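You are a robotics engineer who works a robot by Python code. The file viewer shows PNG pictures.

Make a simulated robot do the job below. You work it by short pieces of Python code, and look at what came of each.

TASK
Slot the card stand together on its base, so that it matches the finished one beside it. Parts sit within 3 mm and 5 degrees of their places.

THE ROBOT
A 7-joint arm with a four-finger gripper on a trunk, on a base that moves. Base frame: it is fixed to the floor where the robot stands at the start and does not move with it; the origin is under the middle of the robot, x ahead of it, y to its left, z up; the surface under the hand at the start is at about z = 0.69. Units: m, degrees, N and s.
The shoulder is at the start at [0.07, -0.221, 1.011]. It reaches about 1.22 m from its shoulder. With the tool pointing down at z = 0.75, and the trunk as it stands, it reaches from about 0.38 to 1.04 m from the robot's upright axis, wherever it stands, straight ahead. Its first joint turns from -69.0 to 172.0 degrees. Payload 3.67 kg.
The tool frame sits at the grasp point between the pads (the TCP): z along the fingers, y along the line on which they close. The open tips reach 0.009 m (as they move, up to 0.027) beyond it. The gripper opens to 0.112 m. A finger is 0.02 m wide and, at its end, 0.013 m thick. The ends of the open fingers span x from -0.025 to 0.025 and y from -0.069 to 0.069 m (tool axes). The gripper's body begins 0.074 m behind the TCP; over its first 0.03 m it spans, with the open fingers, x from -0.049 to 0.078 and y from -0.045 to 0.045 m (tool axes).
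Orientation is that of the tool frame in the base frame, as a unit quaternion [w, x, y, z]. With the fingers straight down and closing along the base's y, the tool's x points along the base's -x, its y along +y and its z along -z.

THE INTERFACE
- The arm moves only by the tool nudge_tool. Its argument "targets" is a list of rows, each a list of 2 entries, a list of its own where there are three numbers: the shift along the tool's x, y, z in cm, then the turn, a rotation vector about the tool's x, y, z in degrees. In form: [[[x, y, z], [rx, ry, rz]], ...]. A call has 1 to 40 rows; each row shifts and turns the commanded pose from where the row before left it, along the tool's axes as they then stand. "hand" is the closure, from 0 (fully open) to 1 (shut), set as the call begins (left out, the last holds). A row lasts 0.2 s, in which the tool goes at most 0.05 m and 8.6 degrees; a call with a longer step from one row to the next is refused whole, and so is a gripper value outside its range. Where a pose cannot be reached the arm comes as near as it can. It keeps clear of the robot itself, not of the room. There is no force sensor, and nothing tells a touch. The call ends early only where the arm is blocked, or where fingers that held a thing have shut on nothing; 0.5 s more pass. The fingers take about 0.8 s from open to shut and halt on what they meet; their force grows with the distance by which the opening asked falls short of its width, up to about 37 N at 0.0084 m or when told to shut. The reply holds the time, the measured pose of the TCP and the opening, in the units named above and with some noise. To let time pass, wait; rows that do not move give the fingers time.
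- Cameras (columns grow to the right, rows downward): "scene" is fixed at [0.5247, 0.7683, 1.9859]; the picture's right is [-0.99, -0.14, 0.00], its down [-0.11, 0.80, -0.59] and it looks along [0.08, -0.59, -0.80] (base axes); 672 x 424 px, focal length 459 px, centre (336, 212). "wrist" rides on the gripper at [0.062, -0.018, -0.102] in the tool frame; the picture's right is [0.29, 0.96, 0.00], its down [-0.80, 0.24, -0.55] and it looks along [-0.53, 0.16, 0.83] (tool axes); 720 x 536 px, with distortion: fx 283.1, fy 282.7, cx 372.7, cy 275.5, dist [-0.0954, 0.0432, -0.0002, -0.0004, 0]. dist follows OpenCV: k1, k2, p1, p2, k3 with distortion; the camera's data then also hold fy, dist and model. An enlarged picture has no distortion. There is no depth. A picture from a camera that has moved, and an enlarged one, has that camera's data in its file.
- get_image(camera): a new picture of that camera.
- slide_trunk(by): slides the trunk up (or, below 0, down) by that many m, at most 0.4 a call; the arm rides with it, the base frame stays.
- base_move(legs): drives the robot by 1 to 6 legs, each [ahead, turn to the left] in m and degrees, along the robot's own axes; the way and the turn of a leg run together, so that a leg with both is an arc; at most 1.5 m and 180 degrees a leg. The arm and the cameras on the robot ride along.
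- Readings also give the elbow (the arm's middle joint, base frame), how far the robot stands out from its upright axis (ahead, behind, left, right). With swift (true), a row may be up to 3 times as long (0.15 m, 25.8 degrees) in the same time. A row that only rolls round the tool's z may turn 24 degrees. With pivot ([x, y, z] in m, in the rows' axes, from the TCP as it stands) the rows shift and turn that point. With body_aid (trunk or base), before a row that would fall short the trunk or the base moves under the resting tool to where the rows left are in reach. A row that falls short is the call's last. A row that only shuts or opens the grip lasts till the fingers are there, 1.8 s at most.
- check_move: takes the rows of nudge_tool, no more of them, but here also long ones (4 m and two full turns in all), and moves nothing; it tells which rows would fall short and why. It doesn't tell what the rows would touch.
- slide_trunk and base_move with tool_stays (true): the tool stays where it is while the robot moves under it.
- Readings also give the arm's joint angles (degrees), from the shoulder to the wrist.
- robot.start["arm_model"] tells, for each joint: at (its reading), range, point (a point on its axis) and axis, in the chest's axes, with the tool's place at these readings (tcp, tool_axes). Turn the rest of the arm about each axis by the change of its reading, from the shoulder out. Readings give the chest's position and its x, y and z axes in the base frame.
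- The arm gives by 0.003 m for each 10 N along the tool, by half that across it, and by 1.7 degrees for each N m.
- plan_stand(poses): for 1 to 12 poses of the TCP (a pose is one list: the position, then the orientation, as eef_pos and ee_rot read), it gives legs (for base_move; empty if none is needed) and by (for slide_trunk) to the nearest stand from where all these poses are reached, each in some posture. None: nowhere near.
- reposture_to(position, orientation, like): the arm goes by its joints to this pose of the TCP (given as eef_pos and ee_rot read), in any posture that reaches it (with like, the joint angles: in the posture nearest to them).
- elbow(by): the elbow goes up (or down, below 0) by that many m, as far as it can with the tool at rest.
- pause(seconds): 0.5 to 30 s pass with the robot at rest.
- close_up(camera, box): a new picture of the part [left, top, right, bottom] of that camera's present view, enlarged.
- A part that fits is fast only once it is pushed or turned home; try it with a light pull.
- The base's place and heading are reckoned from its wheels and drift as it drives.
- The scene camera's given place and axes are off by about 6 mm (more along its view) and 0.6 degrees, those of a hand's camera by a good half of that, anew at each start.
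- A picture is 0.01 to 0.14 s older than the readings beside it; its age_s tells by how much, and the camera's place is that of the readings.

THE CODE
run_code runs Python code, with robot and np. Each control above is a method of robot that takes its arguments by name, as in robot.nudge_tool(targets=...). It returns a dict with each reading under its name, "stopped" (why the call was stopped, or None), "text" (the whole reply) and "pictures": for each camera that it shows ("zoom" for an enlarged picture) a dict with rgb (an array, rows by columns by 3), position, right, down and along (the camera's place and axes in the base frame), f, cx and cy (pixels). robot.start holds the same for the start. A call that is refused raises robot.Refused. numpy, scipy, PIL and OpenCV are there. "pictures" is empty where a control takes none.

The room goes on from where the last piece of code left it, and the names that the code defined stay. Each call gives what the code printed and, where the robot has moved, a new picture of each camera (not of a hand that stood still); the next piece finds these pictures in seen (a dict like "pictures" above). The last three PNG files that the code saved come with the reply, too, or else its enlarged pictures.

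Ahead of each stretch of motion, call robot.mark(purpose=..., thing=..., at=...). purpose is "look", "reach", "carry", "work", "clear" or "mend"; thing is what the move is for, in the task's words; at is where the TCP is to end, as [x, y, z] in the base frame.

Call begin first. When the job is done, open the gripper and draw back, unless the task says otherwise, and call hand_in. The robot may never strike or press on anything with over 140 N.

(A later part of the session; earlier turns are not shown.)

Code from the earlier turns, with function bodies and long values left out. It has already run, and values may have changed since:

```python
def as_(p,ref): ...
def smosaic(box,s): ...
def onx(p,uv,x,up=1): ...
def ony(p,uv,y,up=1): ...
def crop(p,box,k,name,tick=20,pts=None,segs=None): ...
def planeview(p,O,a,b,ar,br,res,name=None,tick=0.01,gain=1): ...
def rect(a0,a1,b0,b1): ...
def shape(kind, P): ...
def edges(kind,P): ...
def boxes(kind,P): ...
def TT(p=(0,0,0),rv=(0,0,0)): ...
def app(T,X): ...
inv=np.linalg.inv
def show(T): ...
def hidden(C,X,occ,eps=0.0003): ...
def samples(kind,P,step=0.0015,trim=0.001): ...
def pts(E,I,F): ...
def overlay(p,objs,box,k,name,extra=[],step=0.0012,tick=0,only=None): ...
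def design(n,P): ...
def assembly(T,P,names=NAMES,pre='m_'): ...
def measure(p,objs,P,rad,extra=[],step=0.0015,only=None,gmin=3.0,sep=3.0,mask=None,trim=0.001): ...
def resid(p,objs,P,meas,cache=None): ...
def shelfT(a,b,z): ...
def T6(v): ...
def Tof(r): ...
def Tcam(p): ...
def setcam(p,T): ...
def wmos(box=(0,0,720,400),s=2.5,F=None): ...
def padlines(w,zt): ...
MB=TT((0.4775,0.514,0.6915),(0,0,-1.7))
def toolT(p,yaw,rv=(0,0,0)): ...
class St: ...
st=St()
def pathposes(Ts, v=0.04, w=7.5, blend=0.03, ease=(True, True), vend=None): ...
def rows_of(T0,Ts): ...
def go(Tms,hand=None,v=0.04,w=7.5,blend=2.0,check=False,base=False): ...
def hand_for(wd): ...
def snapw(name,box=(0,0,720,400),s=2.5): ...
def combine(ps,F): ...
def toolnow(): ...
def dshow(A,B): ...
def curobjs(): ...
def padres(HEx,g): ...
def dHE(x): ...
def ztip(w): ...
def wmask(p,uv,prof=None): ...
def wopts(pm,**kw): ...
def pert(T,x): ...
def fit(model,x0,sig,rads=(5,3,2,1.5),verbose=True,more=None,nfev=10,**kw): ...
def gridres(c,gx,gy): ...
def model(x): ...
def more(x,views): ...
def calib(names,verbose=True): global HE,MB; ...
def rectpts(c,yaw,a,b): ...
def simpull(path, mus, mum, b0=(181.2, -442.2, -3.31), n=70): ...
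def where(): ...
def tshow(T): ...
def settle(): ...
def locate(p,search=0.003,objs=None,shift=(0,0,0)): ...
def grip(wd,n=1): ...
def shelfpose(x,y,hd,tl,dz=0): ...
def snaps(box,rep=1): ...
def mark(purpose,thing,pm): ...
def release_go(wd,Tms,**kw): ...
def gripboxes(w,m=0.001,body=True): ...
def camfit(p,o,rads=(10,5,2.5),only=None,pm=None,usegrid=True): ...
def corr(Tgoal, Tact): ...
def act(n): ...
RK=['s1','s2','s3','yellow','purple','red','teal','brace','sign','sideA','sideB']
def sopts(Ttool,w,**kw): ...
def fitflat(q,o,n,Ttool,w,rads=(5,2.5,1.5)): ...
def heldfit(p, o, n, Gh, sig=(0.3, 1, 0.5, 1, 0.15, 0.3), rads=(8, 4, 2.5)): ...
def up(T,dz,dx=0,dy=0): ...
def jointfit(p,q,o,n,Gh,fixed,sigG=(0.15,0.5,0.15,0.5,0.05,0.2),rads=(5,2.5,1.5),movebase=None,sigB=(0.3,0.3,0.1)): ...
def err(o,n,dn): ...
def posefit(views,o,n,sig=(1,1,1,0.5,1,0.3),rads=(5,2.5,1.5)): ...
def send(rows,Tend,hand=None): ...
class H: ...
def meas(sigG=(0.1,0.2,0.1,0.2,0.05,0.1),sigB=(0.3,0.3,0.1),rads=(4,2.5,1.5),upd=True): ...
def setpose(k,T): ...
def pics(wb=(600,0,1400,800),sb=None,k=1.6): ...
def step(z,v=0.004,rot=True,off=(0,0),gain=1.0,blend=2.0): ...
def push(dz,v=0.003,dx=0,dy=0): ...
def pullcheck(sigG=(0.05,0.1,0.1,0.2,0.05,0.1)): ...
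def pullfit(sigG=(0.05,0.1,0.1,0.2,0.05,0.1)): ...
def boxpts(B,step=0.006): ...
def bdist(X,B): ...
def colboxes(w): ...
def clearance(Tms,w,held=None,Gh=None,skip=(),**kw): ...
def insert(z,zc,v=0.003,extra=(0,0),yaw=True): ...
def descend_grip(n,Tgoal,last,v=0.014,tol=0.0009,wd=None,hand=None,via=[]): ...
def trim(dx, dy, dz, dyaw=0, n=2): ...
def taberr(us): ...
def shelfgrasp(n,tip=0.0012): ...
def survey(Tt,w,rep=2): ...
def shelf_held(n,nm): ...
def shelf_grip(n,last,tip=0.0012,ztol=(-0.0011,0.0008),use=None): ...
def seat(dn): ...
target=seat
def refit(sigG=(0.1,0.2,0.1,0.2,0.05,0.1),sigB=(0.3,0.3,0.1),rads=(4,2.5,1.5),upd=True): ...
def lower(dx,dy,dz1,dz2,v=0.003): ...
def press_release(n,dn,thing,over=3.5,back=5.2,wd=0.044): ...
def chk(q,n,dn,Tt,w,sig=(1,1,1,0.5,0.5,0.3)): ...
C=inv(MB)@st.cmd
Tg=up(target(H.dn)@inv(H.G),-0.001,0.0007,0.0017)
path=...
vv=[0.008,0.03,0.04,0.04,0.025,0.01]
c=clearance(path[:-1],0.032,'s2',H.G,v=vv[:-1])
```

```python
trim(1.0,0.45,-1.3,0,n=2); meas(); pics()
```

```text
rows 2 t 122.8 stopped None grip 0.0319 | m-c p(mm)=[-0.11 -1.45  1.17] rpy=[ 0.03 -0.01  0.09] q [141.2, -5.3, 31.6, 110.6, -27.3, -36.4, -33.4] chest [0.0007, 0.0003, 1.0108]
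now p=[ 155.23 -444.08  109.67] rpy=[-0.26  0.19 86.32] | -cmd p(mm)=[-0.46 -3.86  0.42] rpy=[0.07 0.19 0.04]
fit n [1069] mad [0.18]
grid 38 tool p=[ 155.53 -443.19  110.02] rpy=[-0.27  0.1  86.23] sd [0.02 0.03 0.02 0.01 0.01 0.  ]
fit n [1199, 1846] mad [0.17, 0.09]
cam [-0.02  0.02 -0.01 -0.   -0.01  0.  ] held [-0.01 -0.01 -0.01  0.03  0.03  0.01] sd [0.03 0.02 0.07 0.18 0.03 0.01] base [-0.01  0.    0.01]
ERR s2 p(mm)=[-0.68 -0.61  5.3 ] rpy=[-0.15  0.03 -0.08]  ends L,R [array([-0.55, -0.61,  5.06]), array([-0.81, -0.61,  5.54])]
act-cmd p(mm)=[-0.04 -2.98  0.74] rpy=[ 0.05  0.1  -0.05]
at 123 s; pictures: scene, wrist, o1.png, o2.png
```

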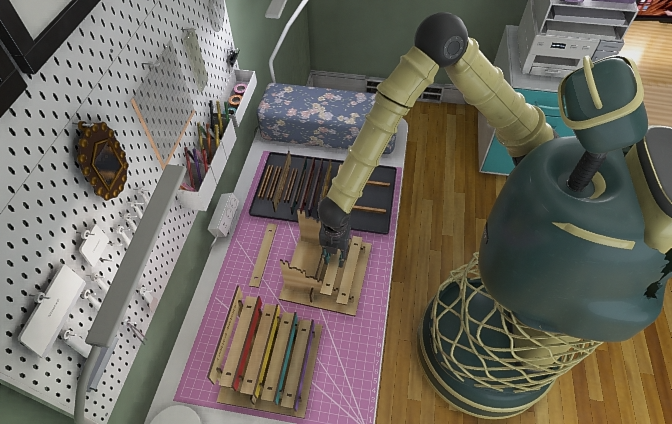

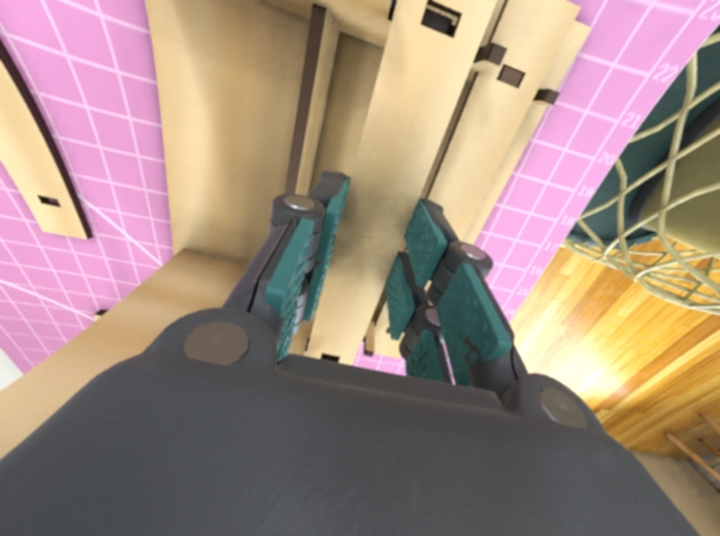

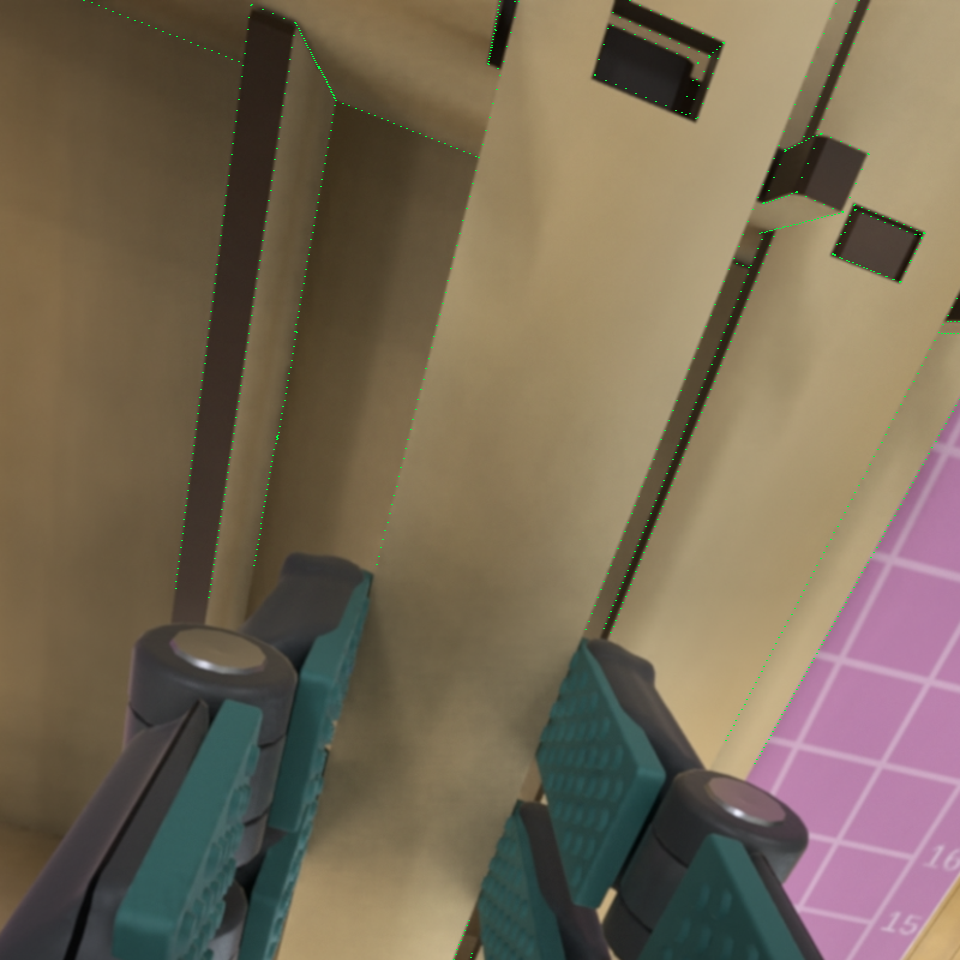

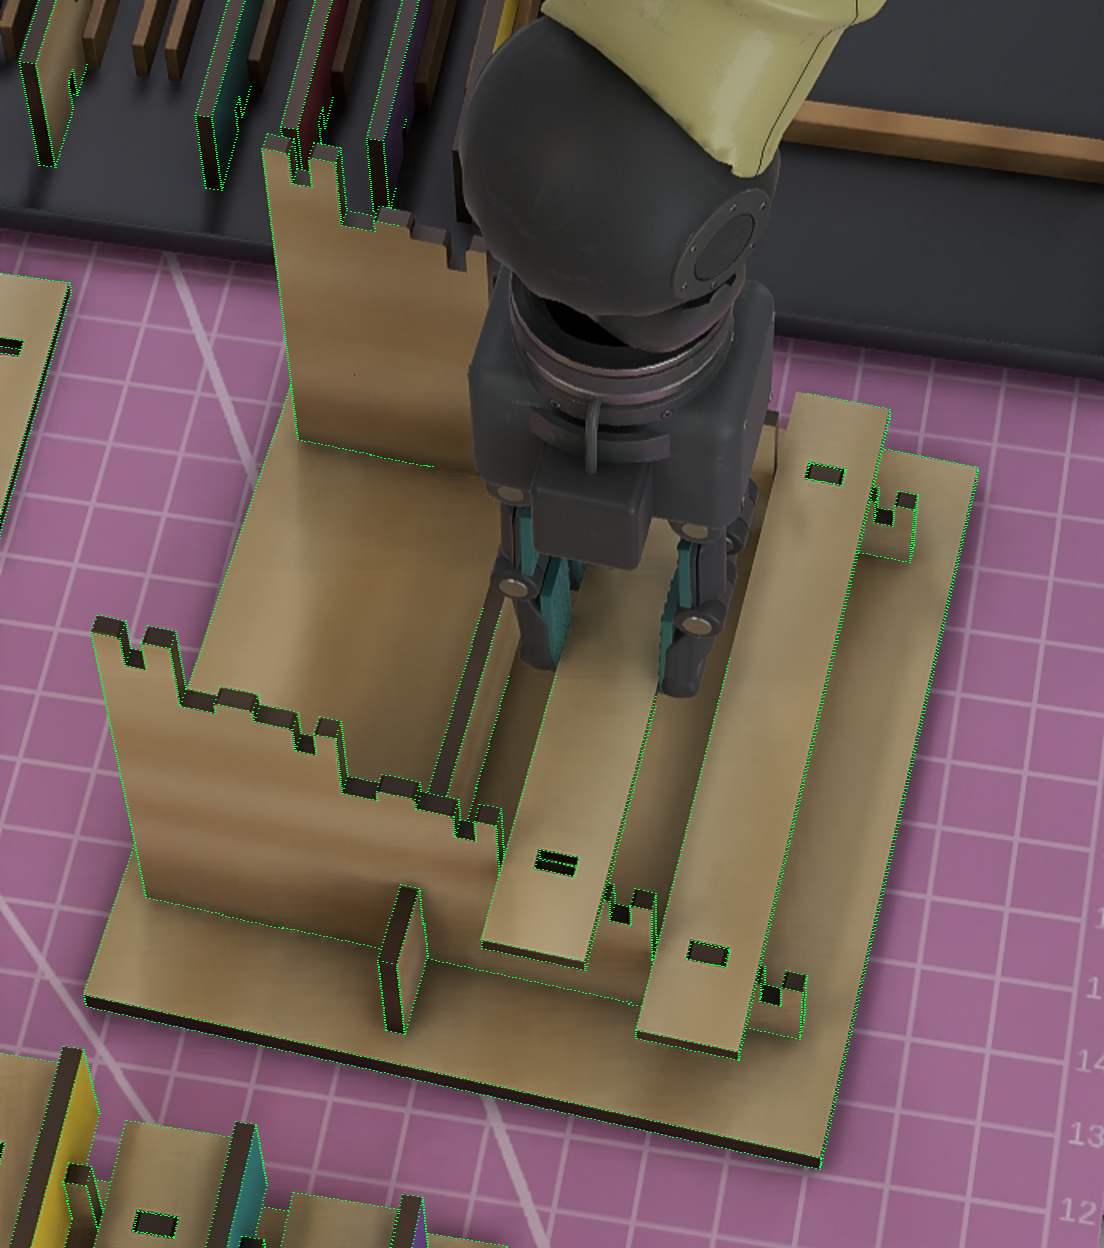

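```python
Tg=target(H.dn)@inv(H.G); mark('work','second shelf',Tg[:3,3])
lower(0.3,0.4,-0.8,-7.2); meas(sigG=(0.2,0.2,0.5,0.5,0.15,0.1)); pics()
```

```text
rows 4 t 123.8 stopped None grip 0.0319 | m-c p(mm)=[-0.35 -1.42  2.87] rpy=[ 0.1  -0.1  -0.07] q [140.9, -5.7, 31.5, 110.6, -27.4, -35.7, -33.2] chest [0.0005, 0.0004, 1.0108]
now p=[ 153.99 -441.87  104.52] rpy=[-0.24 -0.08 86.2 ] | -cmd p(mm)=[-1.97 -1.98  2.46] rpy=[ 0.08 -0.09 -0.08]
fit n [994] mad [0.22]
grid 34 tool p=[ 155.78 -442.46  104.46] rpy=[ 0.08  0.06 86.22] sd [0.03 0.04 0.03 0.01 0.01 0.  ]
fit n [1117, 1667] mad [0.21, 0.19]
cam [-0.36  0.52  0.01 -0.1  -0.06 -0.03] held [-0.32  0.05  0.23 -0.02  0.09 -0.02] sd [0.04 0.04 0.12 0.37 0.05 0.02] base [-0.16  0.22 -0.02]
ERR s2 p(mm)=[-0.55  0.69 -0.58] rpy=[ 0.02 -0.03 -0.09]  ends L,R [array([-0.4 ,  0.69, -0.55]), array([-0.69,  0.69, -0.61])]
act-cmd p(mm)=[-0.33 -2.29  2.29] rpy=[ 0.3   0.01 -0.09]
at 124 s; pictures: scene, wrist, o1.png, o2.png
```

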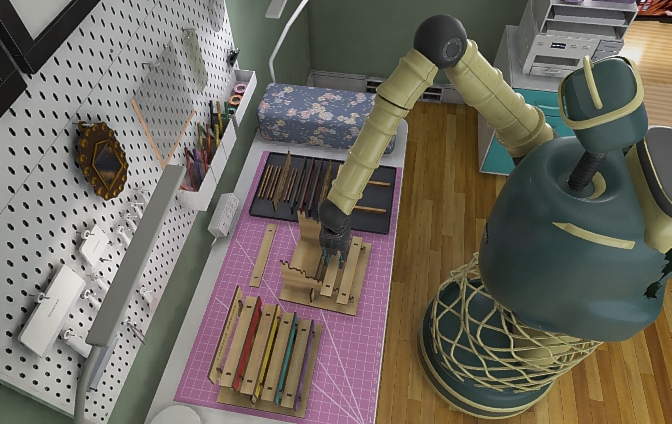

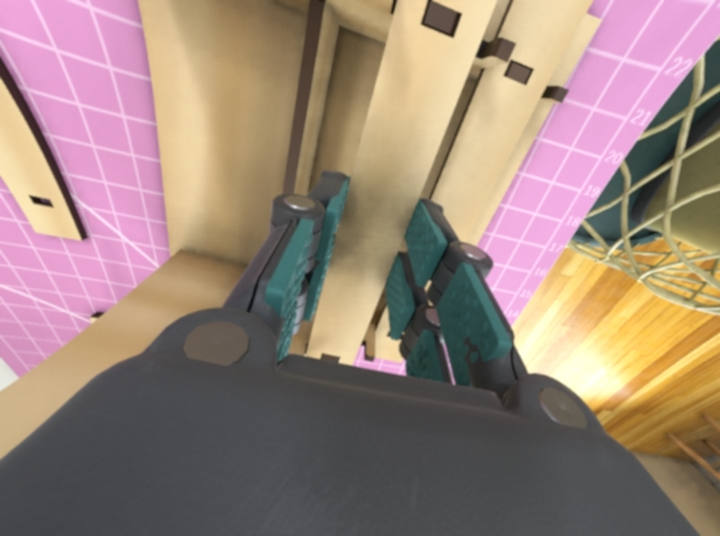

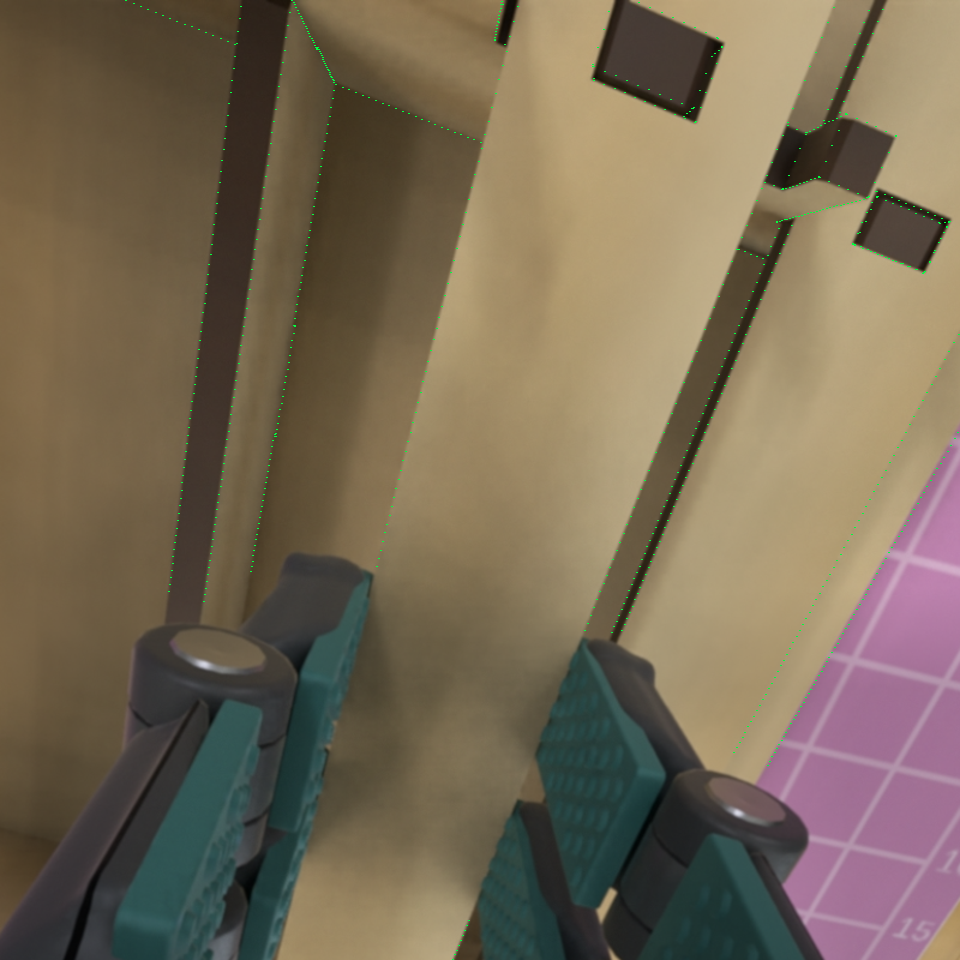

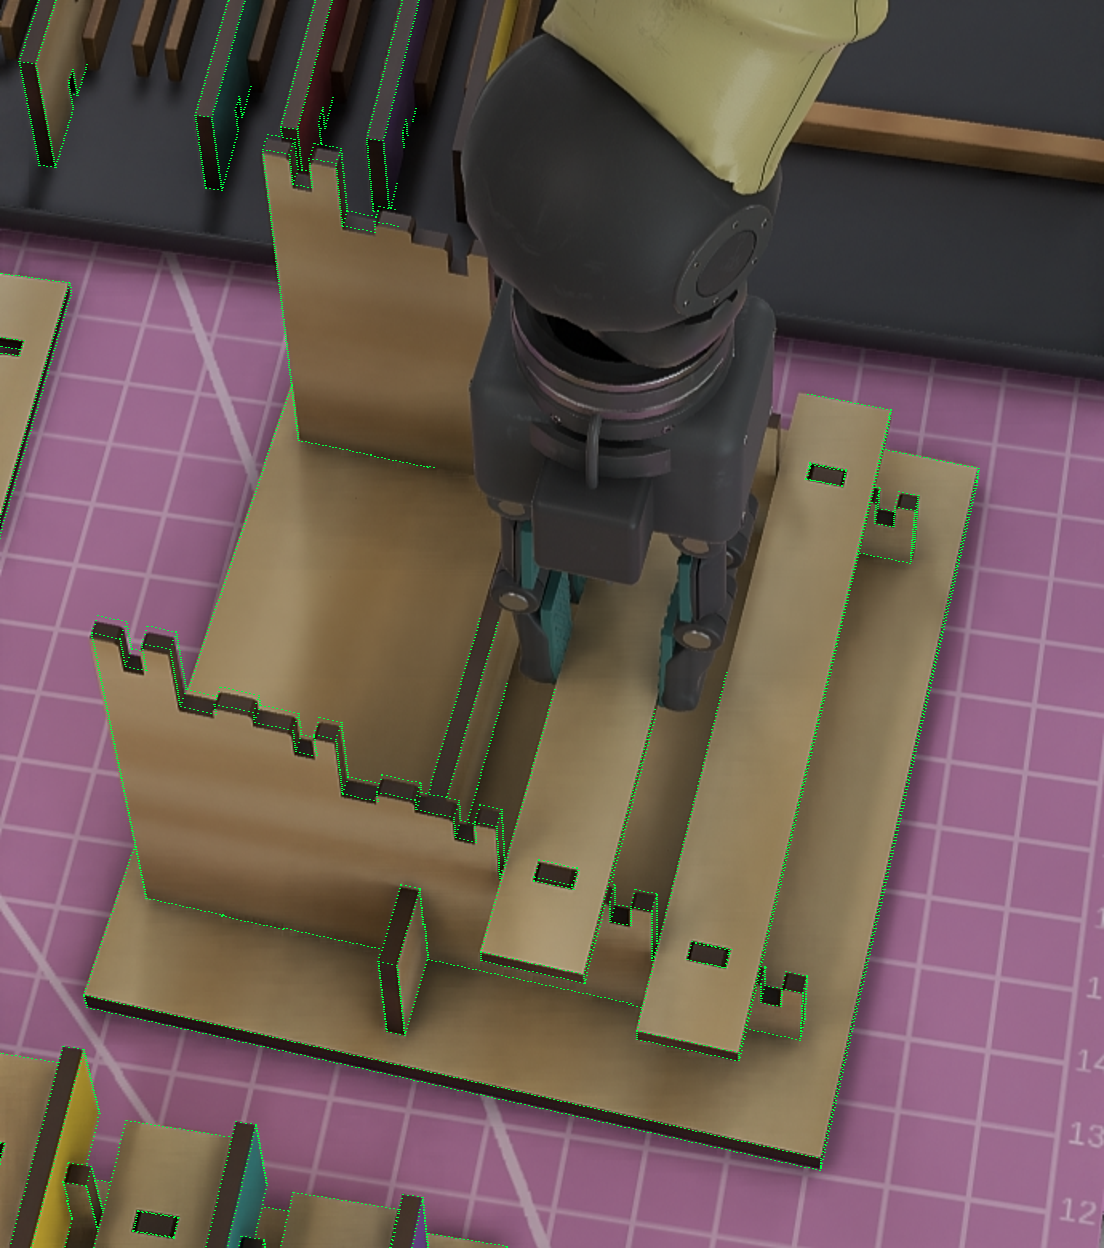

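```python
def press_release(n,dn,thing,over=3.5,back=5.2,wd=0.044,dx=0,dy=0):
    C=up(inv(MB)@st.cmd,0,dx/1000,dy/1000)
    Ts=pathposes([st.cmd,MB@up(C,-over/1000)],0.003,7.5,1.0); Ts+= [Ts[-1]]
    Ts+=pathposes([Ts[-1],MB@up(C,(back-over)/1000)],0.004,7.5,1.0)
    send(rows_of(st.cmd,Ts),Ts[-1])
    setpose(n,target(dn)); H.placed.append(n); H.fixed.append(n)
    C=inv(MB)@st.cmd; mark('clear',thing,up(C,0.04)[:3,3]); grip(wd,1)
press_release('s2','shelf1','second shelf',over=3.0,back=4.5,wd=0.042,dx=0.2,dy=-0.6)
C=inv(MB)@st.cmd
Th=up(shelfgrasp('s1',-0.0005),0.020,0.0,0.0017)
path=[up(C,0.05,-0.004), up(C,0.058,-0.006,-0.09), up(C,0.055,0.005,-0.16), up(Th,0.03,-0.003,0.02), Th]
vv=[0.025,0.04,0.04,0.04,0.02]
print(clearance(path,0.042,v=vv,skip=('s2',)))
```

```text
rows 7 t 125.6 stopped None grip 0.0319 | m-c p(mm)=[-2.53 -0.61  1.27] rpy=[-0.07 -0.25  0.02] q [141.0, -5.6, 31.5, 110.7, -27.4, -35.8, -33.2] chest [0.0007, 0.0003, 1.0107]
rows 1 t 126.2 stopped None grip 0.0424 | m-c p(mm)=[-2.03  0.59  0.97] rpy=[-0.06 -0.09  0.01] q [140.9, -5.7, 31.5, 110.6, -27.3, -35.9, -33.2] chest [0.0006, 0.0003, 1.0108]
rows 14 clear: [(('hand', 'yellow'), 12.8, 13), (('hand', 's1'), 14.5, 13), (('hand', 'sideB'), 16.7, 5)]
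0.012764381288319342
at 126 s; pictures: scene, wrist
```

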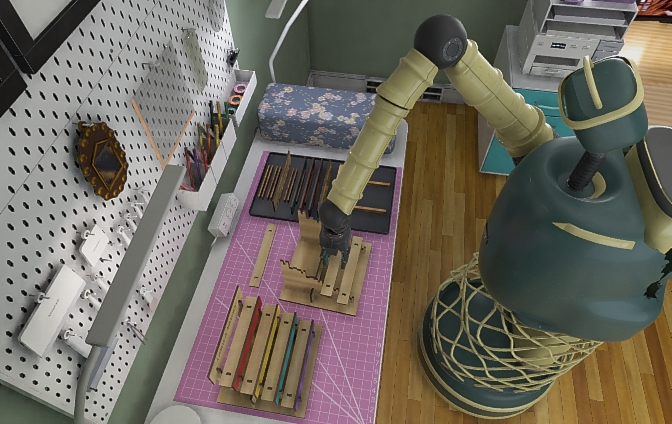

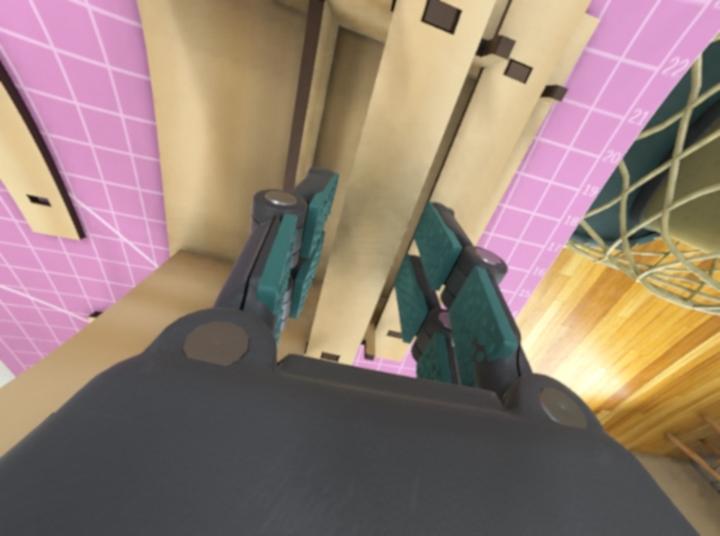

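```python
mark('reach','third shelf',shelfgrasp('s1',-0.0005)[:3,3])
go(path,v=vv); settle()
p=snapw('h_s1'); o=curobjs(); pm=camfit(p,o,only=RK)
overlay(pm,o,None,0.85,'o1.png',extra=wopts(pm)['extra'])
Tt=act('h_s1'); q=survey(Tt,0.042); chk(q,'s3','shelf0',Tt,0.042); chk(q,'s2','shelf1',Tt,0.042)
overlay(q,curobjs(),None,1.6,'o2.png',extra=sopts(Tt,0.042)['extra'])
clearance([corr(shelfgrasp('s1',-0.0005),Tt)],0.042,v=0.008)
```

```text
rows 14 t 129.5 stopped None grip 0.0424 | m-c p(mm)=[ 0.71 -3.11  0.44] rpy=[ 0.03  0.14 -0.22] q [140.5, 19.3, 11.1, 116.3, -43.0, -33.2, -53.5] chest [0.0004, 0.0001, 1.0106]
now p=[ 198.18 -761.5    66.69] rpy=[-0.05  0.22 89.68] | -cmd p(mm)=[-0.06 -3.31  2.13] rpy=[-0.05  0.22 -0.31]
fit n [1115] mad [0.15]
grid 5 tool p=[ 198.54 -761.81   65.16] rpy=[-0.    0.22 89.73] sd [0.04 0.05 0.02 0.01 0.02 0.01]
fit n [503] mad [0.05]
base [ 181.61 -442.44    9.      0.      0.     -3.64]
fit n [527] mad [0.08]
sideA d [-0.03  0.09 -0.   -0.01 -0.01 -0.03] sd [0.04 0.06 0.03 0.04 0.02 0.03]
ERR sideA p(mm)=[-0.3  -0.22 -0.  ] rpy=[-0.01 -0.01  0.03]
  tab y [-0.25, -0.23, -0.2, -0.17]
fit n [468] mad [0.08]
sideB d [-0.74  0.14 -0.    0.02 -0.01 -0.04] sd [0.04 0.08 0.03 0.05 0.02 0.04]
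ERR sideB p(mm)=[-0.35 -0.07 -0.  ] rpy=[ 0.02 -0.   -0.  ]
  tab y [-0.08, -0.1, -0.11, -0.13]
fit n [212] mad [0.03]
s3 d [-0.4  -0.04 -0.14 -0.03  0.   -0.22] sd [0.08 0.46 0.84 0.09 0.37 0.03]
  vs seat p(mm)=[-0.07 -0.45 -0.08] rpy=[-0.01  0.    0.18]
ERR s3 p(mm)=[-0.39 -0.62 -0.08] rpy=[-0.01  0.    0.16]
fit n [222] mad [0.03]
s2 d [-0.75  0.28 -0.3  -0.06  0.   -0.23] sd [0.11 0.47 0.83 0.08 0.35 0.03]
  vs seat p(mm)=[-0.37  0.12 -0.3 ] rpy=[-0.06  0.   -0.  ]
ERR s2 p(mm)=[-0.7  -0.04 -0.3 ] rpy=[-0.06  0.   -0.01]
rows 5 clear: [(('hand', 's1'), 4.2, 4), (('hand', 'yellow'), 9.0, 4)]
at 129 s; pictures: scene, wrist, o1.png, o2.png
```

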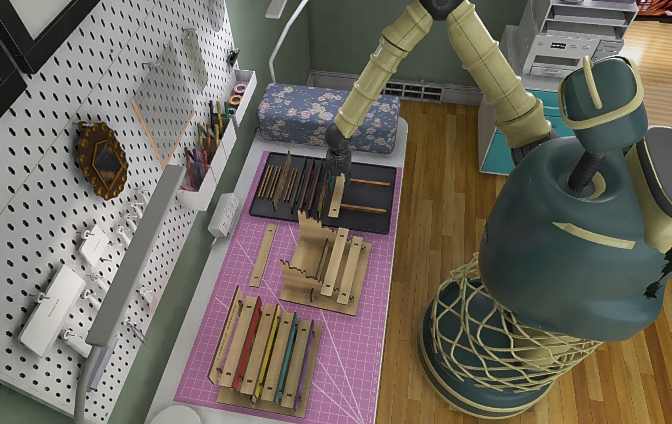

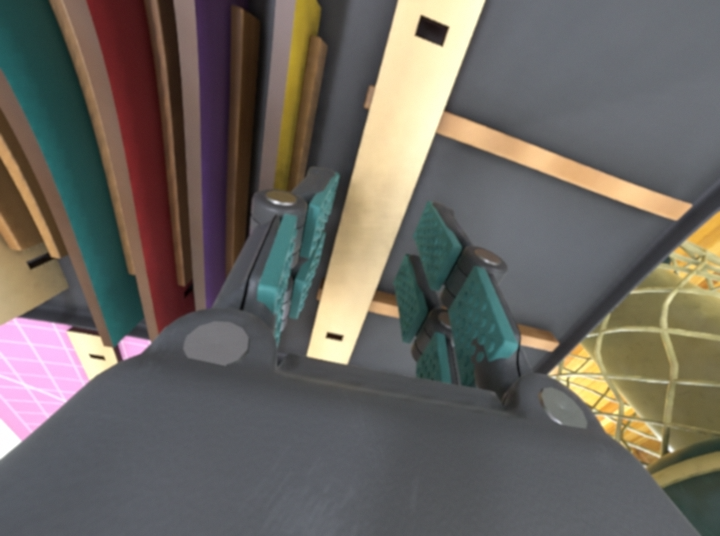

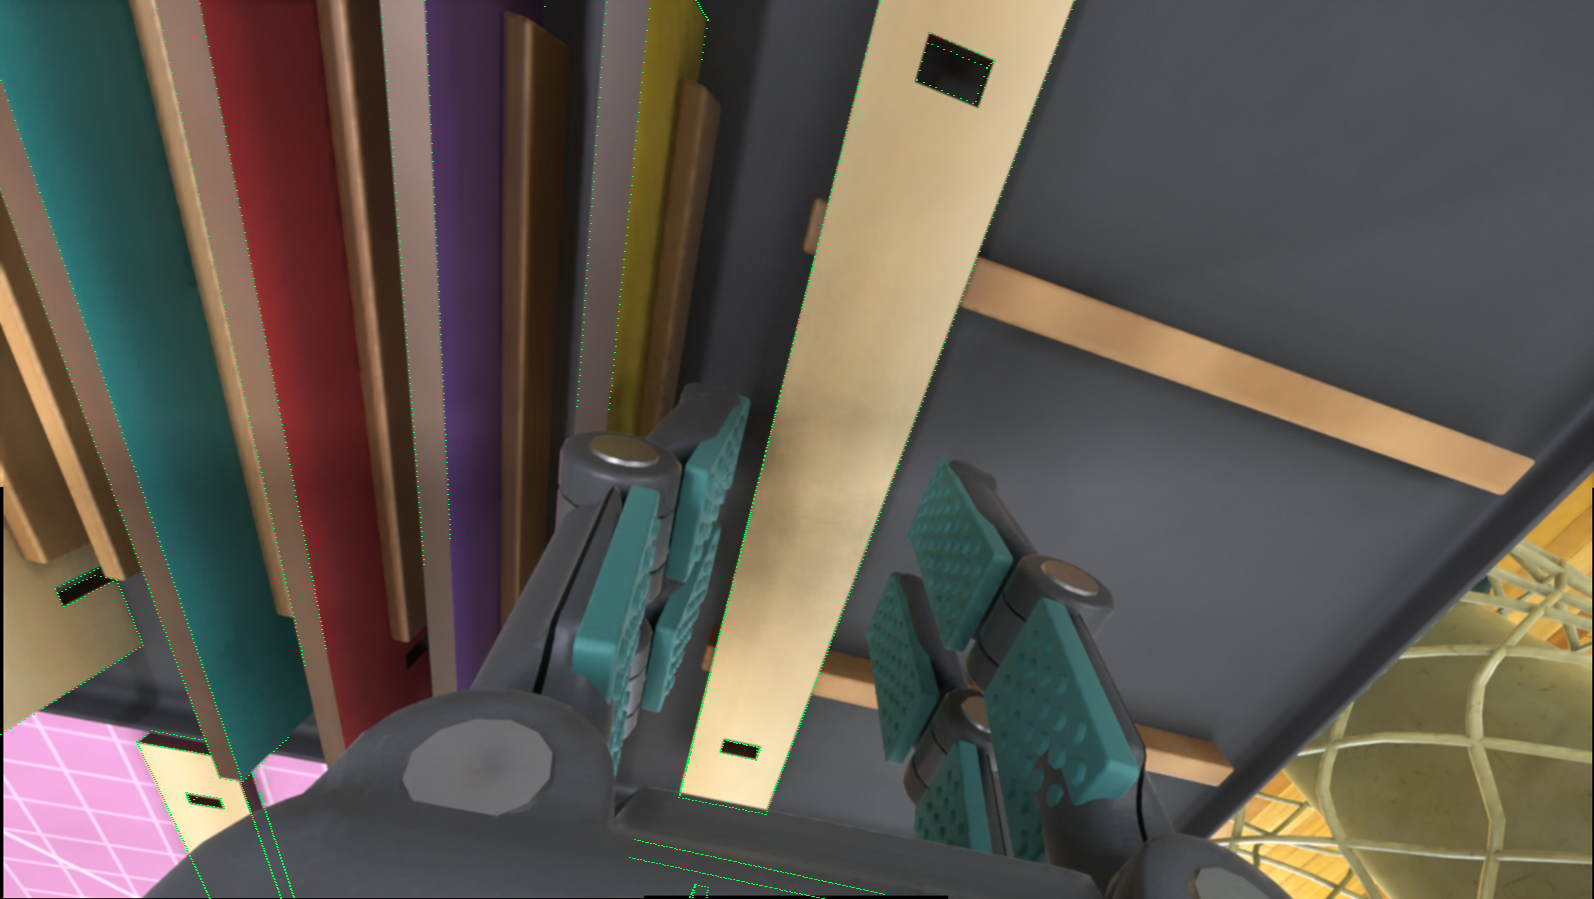

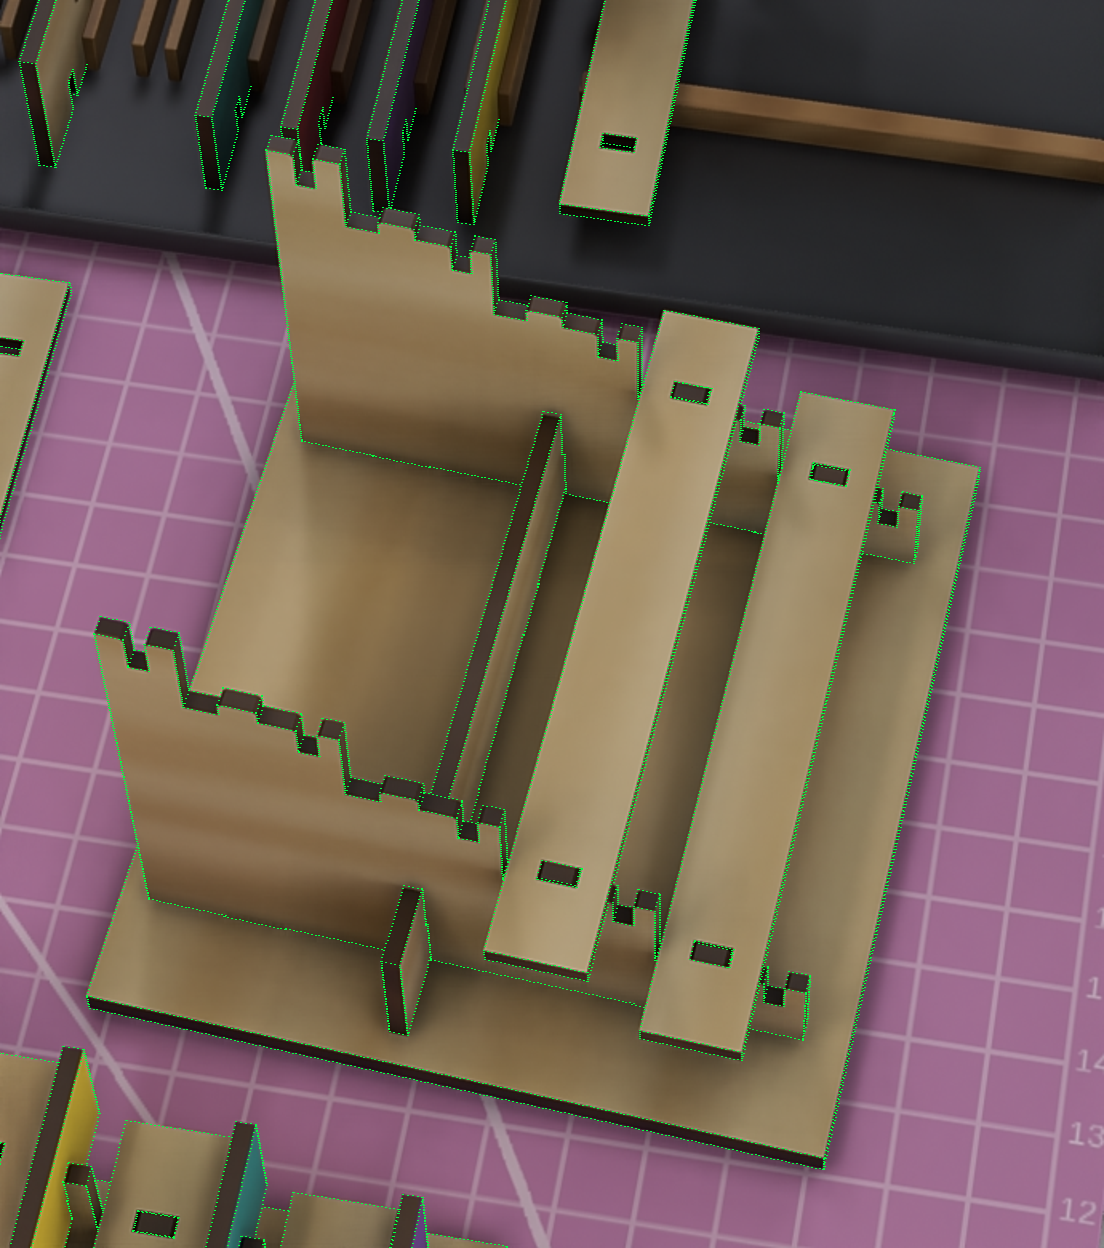

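```python
H.dns={'s3':'shelf0','s2':'shelf1'}
def tidy(q,Tt,w):
    for n,dn in H.dns.items():
        if dn[:5]=='shelf':
            setpose(n,seat(dn)); chk(q,n,dn,Tt,w,sig=(0.5,0.5,0.02,0.02,0.02,0.3))
tidy(q,Tt,0.042)
shelf_grip('s1','h_s1',tip=-0.0005,ztol=(-0.003,0.0025))
H.dn='shelf2'
C=inv(MB)@st.cmd; Tg=up(target(H.dn)@inv(H.G),-0.0005,0.0,0.0022)
path=[up(C,0.016), up(C,0.06,-0.015,0.0), up(C,0.125,-0.035,0.02), up(Tg,0.042,-0.038,-0.12), up(Tg,0.036,-0.02,-0.03), up(Tg,0.022,-0.007,0), up(Tg,0.012,-0.003)]
vv=[0.008,0.03,0.04,0.04,0.04,0.025,0.01]
clearance(path,0.032,'s1',H.G,v=vv); clearance(path[:-1],0.032,'s1',H.G,v=vv[:-1])
```

```text
fit n [218] mad [0.03]
s3 d [-0.09 -0.39  0.   -0.    0.    0.17] sd [0.04 0.04 0.02 0.02 0.02 0.03]
  vs seat p(mm)=[-0.07 -0.4   0.  ] rpy=[-0.    0.    0.17]
ERR s3 p(mm)=[-0.39 -0.57  0.  ] rpy=[-0.    0.    0.16]
fit n [221] mad [0.03]
s2 d [-0.4   0.3   0.   -0.01  0.    0.01] sd [0.04 0.04 0.02 0.02 0.02 0.03]
  vs seat p(mm)=[-0.41  0.28  0.  ] rpy=[-0.01 -0.    0.01]
ERR s2 p(mm)=[-0.74  0.12  0.  ] rpy=[-0.01 -0.   -0.  ]
rows 5 t 130.7 stopped None grip 0.0424 | m-c p(mm)=[-0.83 -1.23  0.54] rpy=[ 0.03  0.04 -0.16] q [138.6, 18.2, 10.6, 116.4, -43.8, -30.5, -52.7] chest [0.0007, 0.0001, 1.0106]
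now p=[ 196.6  -758.92   44.22] rpy=[-0.02 -0.09 90.1 ] | -cmd p(mm)=[-1.21 -2.6   0.26] rpy=[-0.02  0.13 -0.15]
fit n [772] mad [0.31]
grid 0 tool p=[ 197.09 -758.48   44.36] rpy=[ 0.11 -0.11 90.16] sd [0.04 0.04 0.02 0.01 0.02 0.01]
grasp offset [-1.04  1.41 -0.21]
rows 3 t 131.9 stopped None grip 0.0319 | m-c p(mm)=[-1.23 -1.03  1.14] rpy=[ 0.03  0.04 -0.16] q [138.6, 18.3, 10.6, 116.4, -43.8, -30.6, -52.8] chest [0.0006, 0.0001, 1.0106]
now p=[ 199.05 -758.76   44.91] rpy=[ 0.07 -0.11 90.01] | -cmd p(mm)=[ 1.24 -2.52  0.95] rpy=[ 0.07  0.11 -0.25]
G0 p(mm)=[ 1.47 -0.99 26.09] rpy=[179.89  -0.1  -89.84]
fit n [161] mad [0.08]
held d [-0.19 -0.22  0.52 -0.12 -0.07  0.09] sd [0.04 0.04 0.08 0.37 0.07 0.02]
p(mm)=[ 1.28 -0.22 26.62] rpy=[179.96  -0.22 -89.91]
rows 17 clear: [(('part', 'sideA'), 4.0, 16), (('part', 'sideB'), 4.0, 16), (('hand', 'sideB'), 13.5, 11), (('hand', 'yellow'), 13.6, 0)]
rows 16 clear: [(('part', 'sideA'), 8.0, 15), (('part', 'sideB'), 8.0, 15), (('hand', 'yellow'), 13.6, 0), (('hand', 'sideB'), 14.0, 11)]
at 132 s; pictures: scene, wrist, o1.png
```

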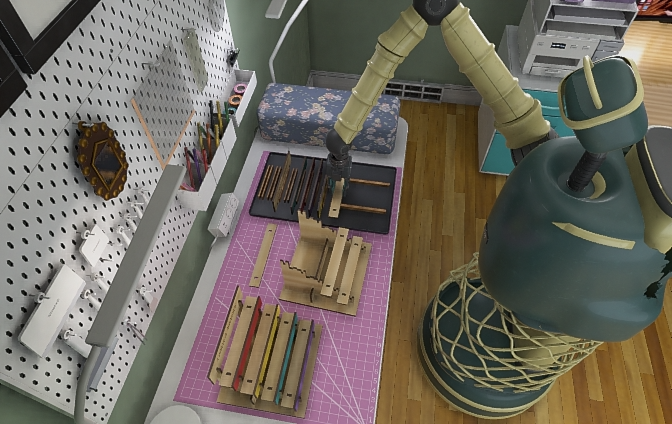

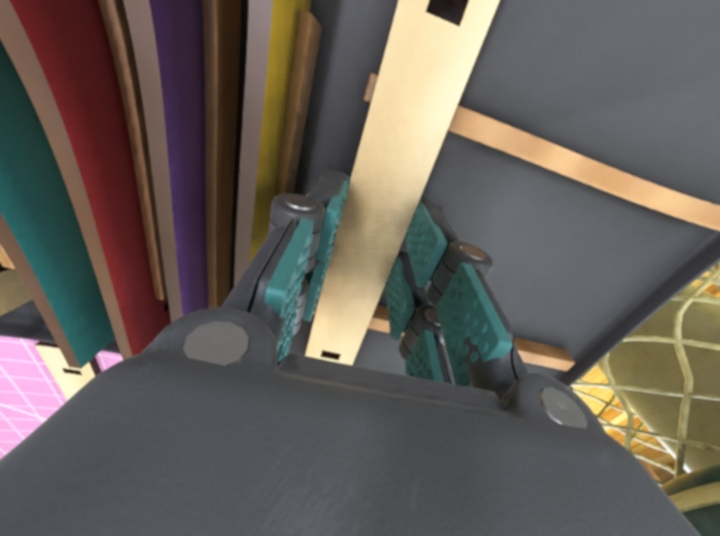

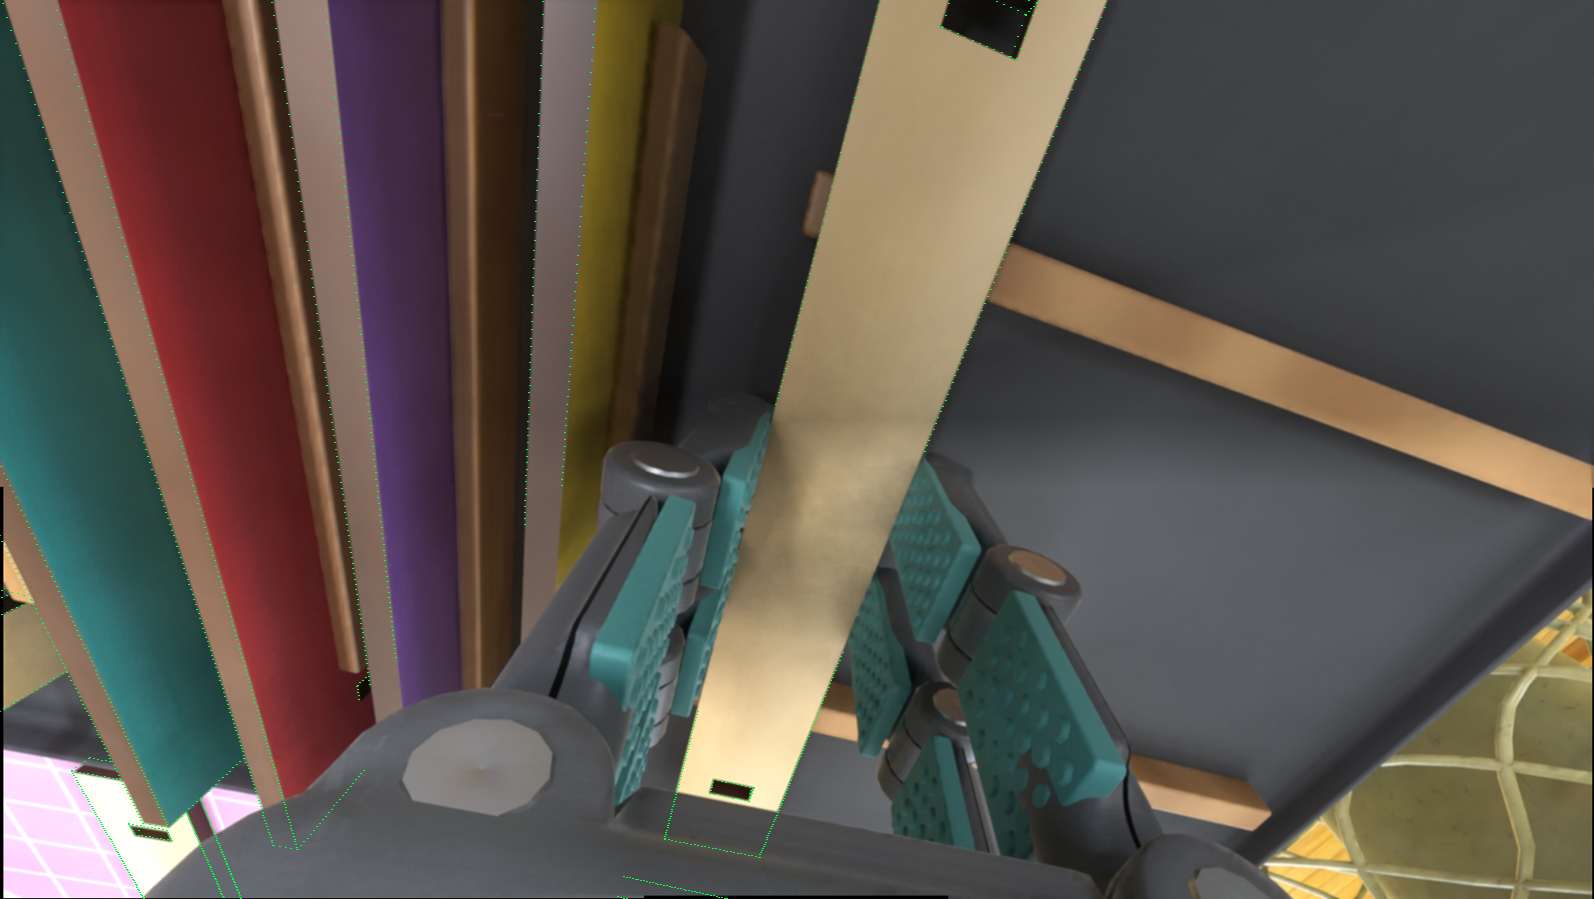

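```python
mark('carry','third shelf',Tg[:3,3]); go(path,v=vv); settle(); meas(sigG=(0.2,0.2,0.3,0.3,0.15,0.1),rads=(6,3,1.5)); pics()
```

```text
rows 17 t 135.6 stopped None grip 0.0319 | m-c p(mm)=[ 0.1  -0.01  0.93] rpy=[0.08 0.12 0.09] q [140.9, -3.0, 32.1, 104.4, -26.0, -42.9, -37.5] chest [0.0005, 0.0003, 1.0108]
now p=[ 200.89 -441.5   151.53] rpy=[ 0.2   0.   86.36] | -cmd p(mm)=[ 0.88 -1.03  2.42] rpy=[ 0.17  0.22 -0.09]
fit n [916] mad [0.13]
grid 69 tool p=[ 200.74 -441.74  150.29] rpy=[ 0.22  0.05 86.39] sd [0.03 0.03 0.02 0.01 0.01 0.  ]
fit n [1014, 1812] mad [0.12, 0.06]
cam [ 0.   -0.02 -0.02  0.01 -0.    0.  ] held [ 0.11  0.03  0.18  0.01 -0.17  0.02] sd [0.03 0.03 0.08 0.24 0.05 0.01] base [0.   0.02 0.  ]
ERR s1 p(mm)=[-2.46  0.76 12.47] rpy=[ 0.34  0.28 -0.07]  ends L,R [array([-2.34,  0.76, 13.01]), array([-2.58,  0.76, 11.93])]
act-cmd p(mm)=[ 0.76 -1.25  1.16] rpy=[ 0.2   0.28 -0.05]
at 136 s; pictures: scene, wrist, o1.png, o2.png
```

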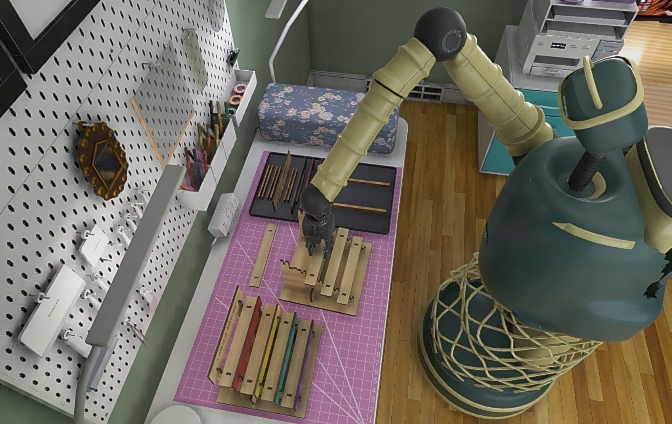

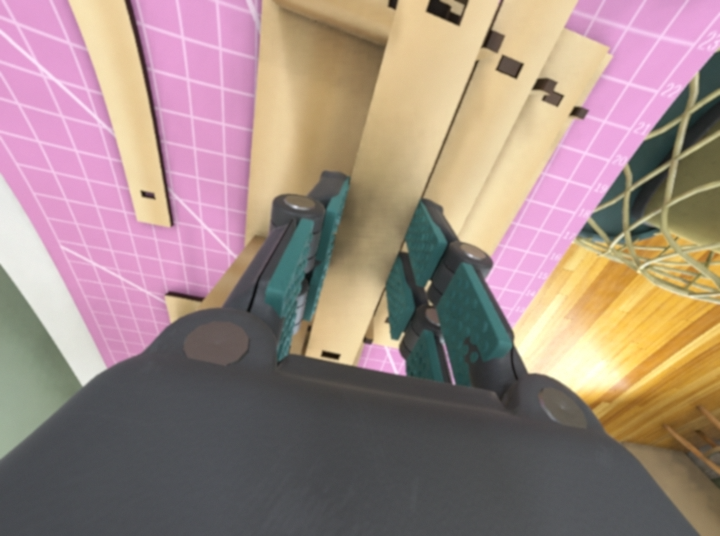

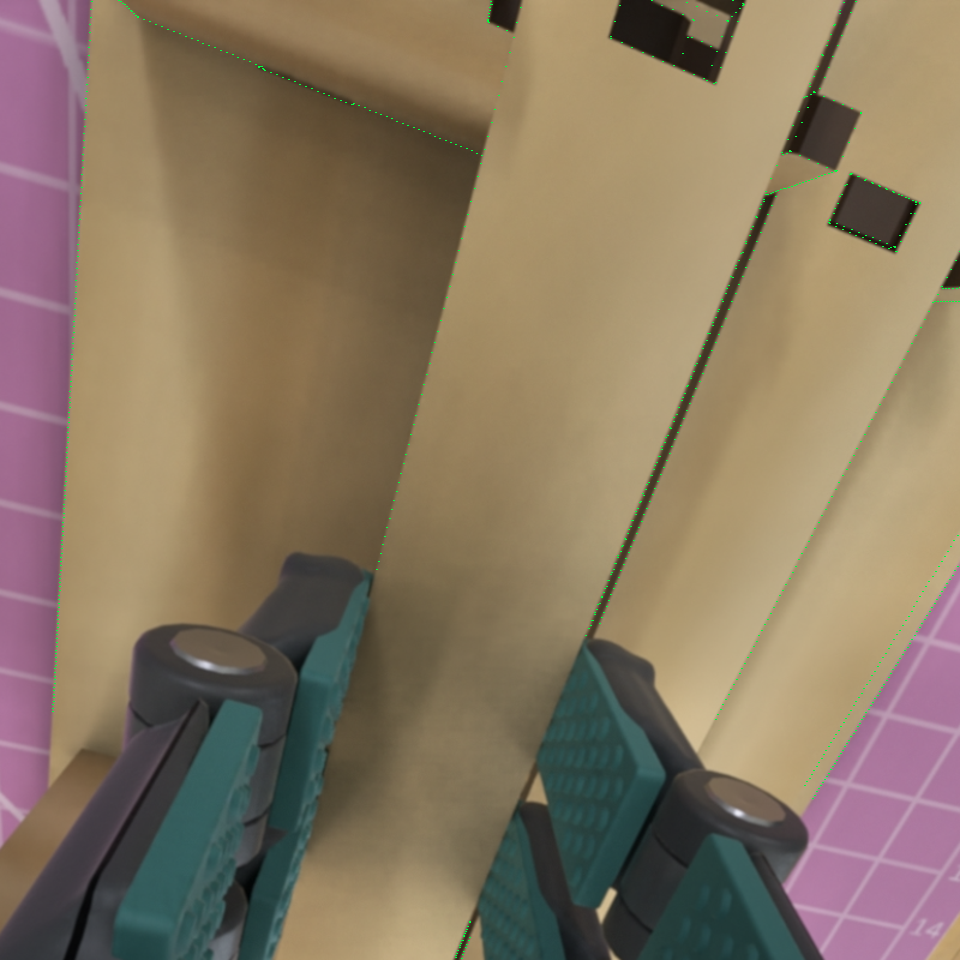

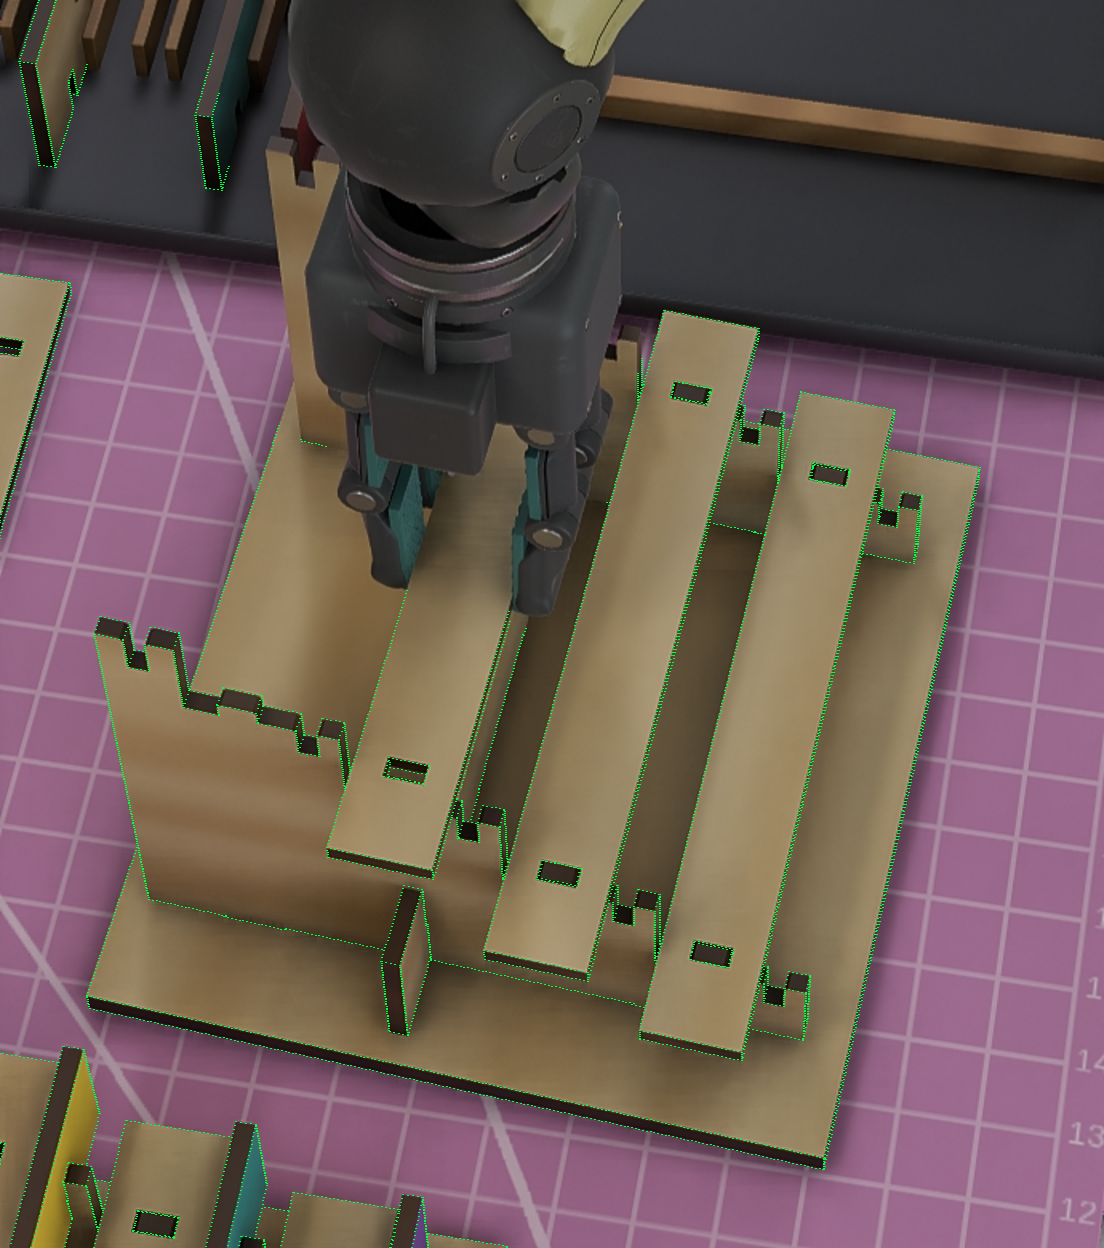

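```python
trim(2.4,-0.4,-5.6,0,n=3); meas();pics()
```

```text
rows 3 t 136.7 stopped None grip 0.0319 | m-c p(mm)=[0.45 0.32 0.73] rpy=[0.08 0.12 0.09] q [140.4, -3.2, 31.8, 104.2, -26.1, -42.5, -37.5] chest [0.0005, 0.0002, 1.0108]
now p=[ 202.22 -442.66  144.34] rpy=[ 0.21 -0.   86.47] | -cmd p(mm)=[-0.18 -1.6   0.83] rpy=[0.18 0.21 0.02]
fit n [999] mad [0.13]
grid 70 tool p=[ 202.27 -441.99  144.77] rpy=[ 0.2   0.05 86.4 ] sd [0.03 0.03 0.02 0.01 0.01 0.  ]
fit n [1132, 1800] mad [0.11, 0.06]
cam [-0.02 -0.02 -0.01  0.   -0.    0.  ] held [-0.    0.01  0.03  0.01 -0.02 -0.01] sd [0.02 0.02 0.05 0.17 0.03 0.01] base [-0. -0. -0.]
ERR s1 p(mm)=[-0.93  0.61  6.93] rpy=[ 0.34  0.26 -0.05]  ends L,R [array([-0.84,  0.6 ,  7.46]), array([-1.01,  0.61,  6.39])]
act-cmd p(mm)=[-0.09 -0.95  1.25] rpy=[ 0.17  0.27 -0.04]
at 137 s; pictures: scene, wrist, o1.png, o2.png
```

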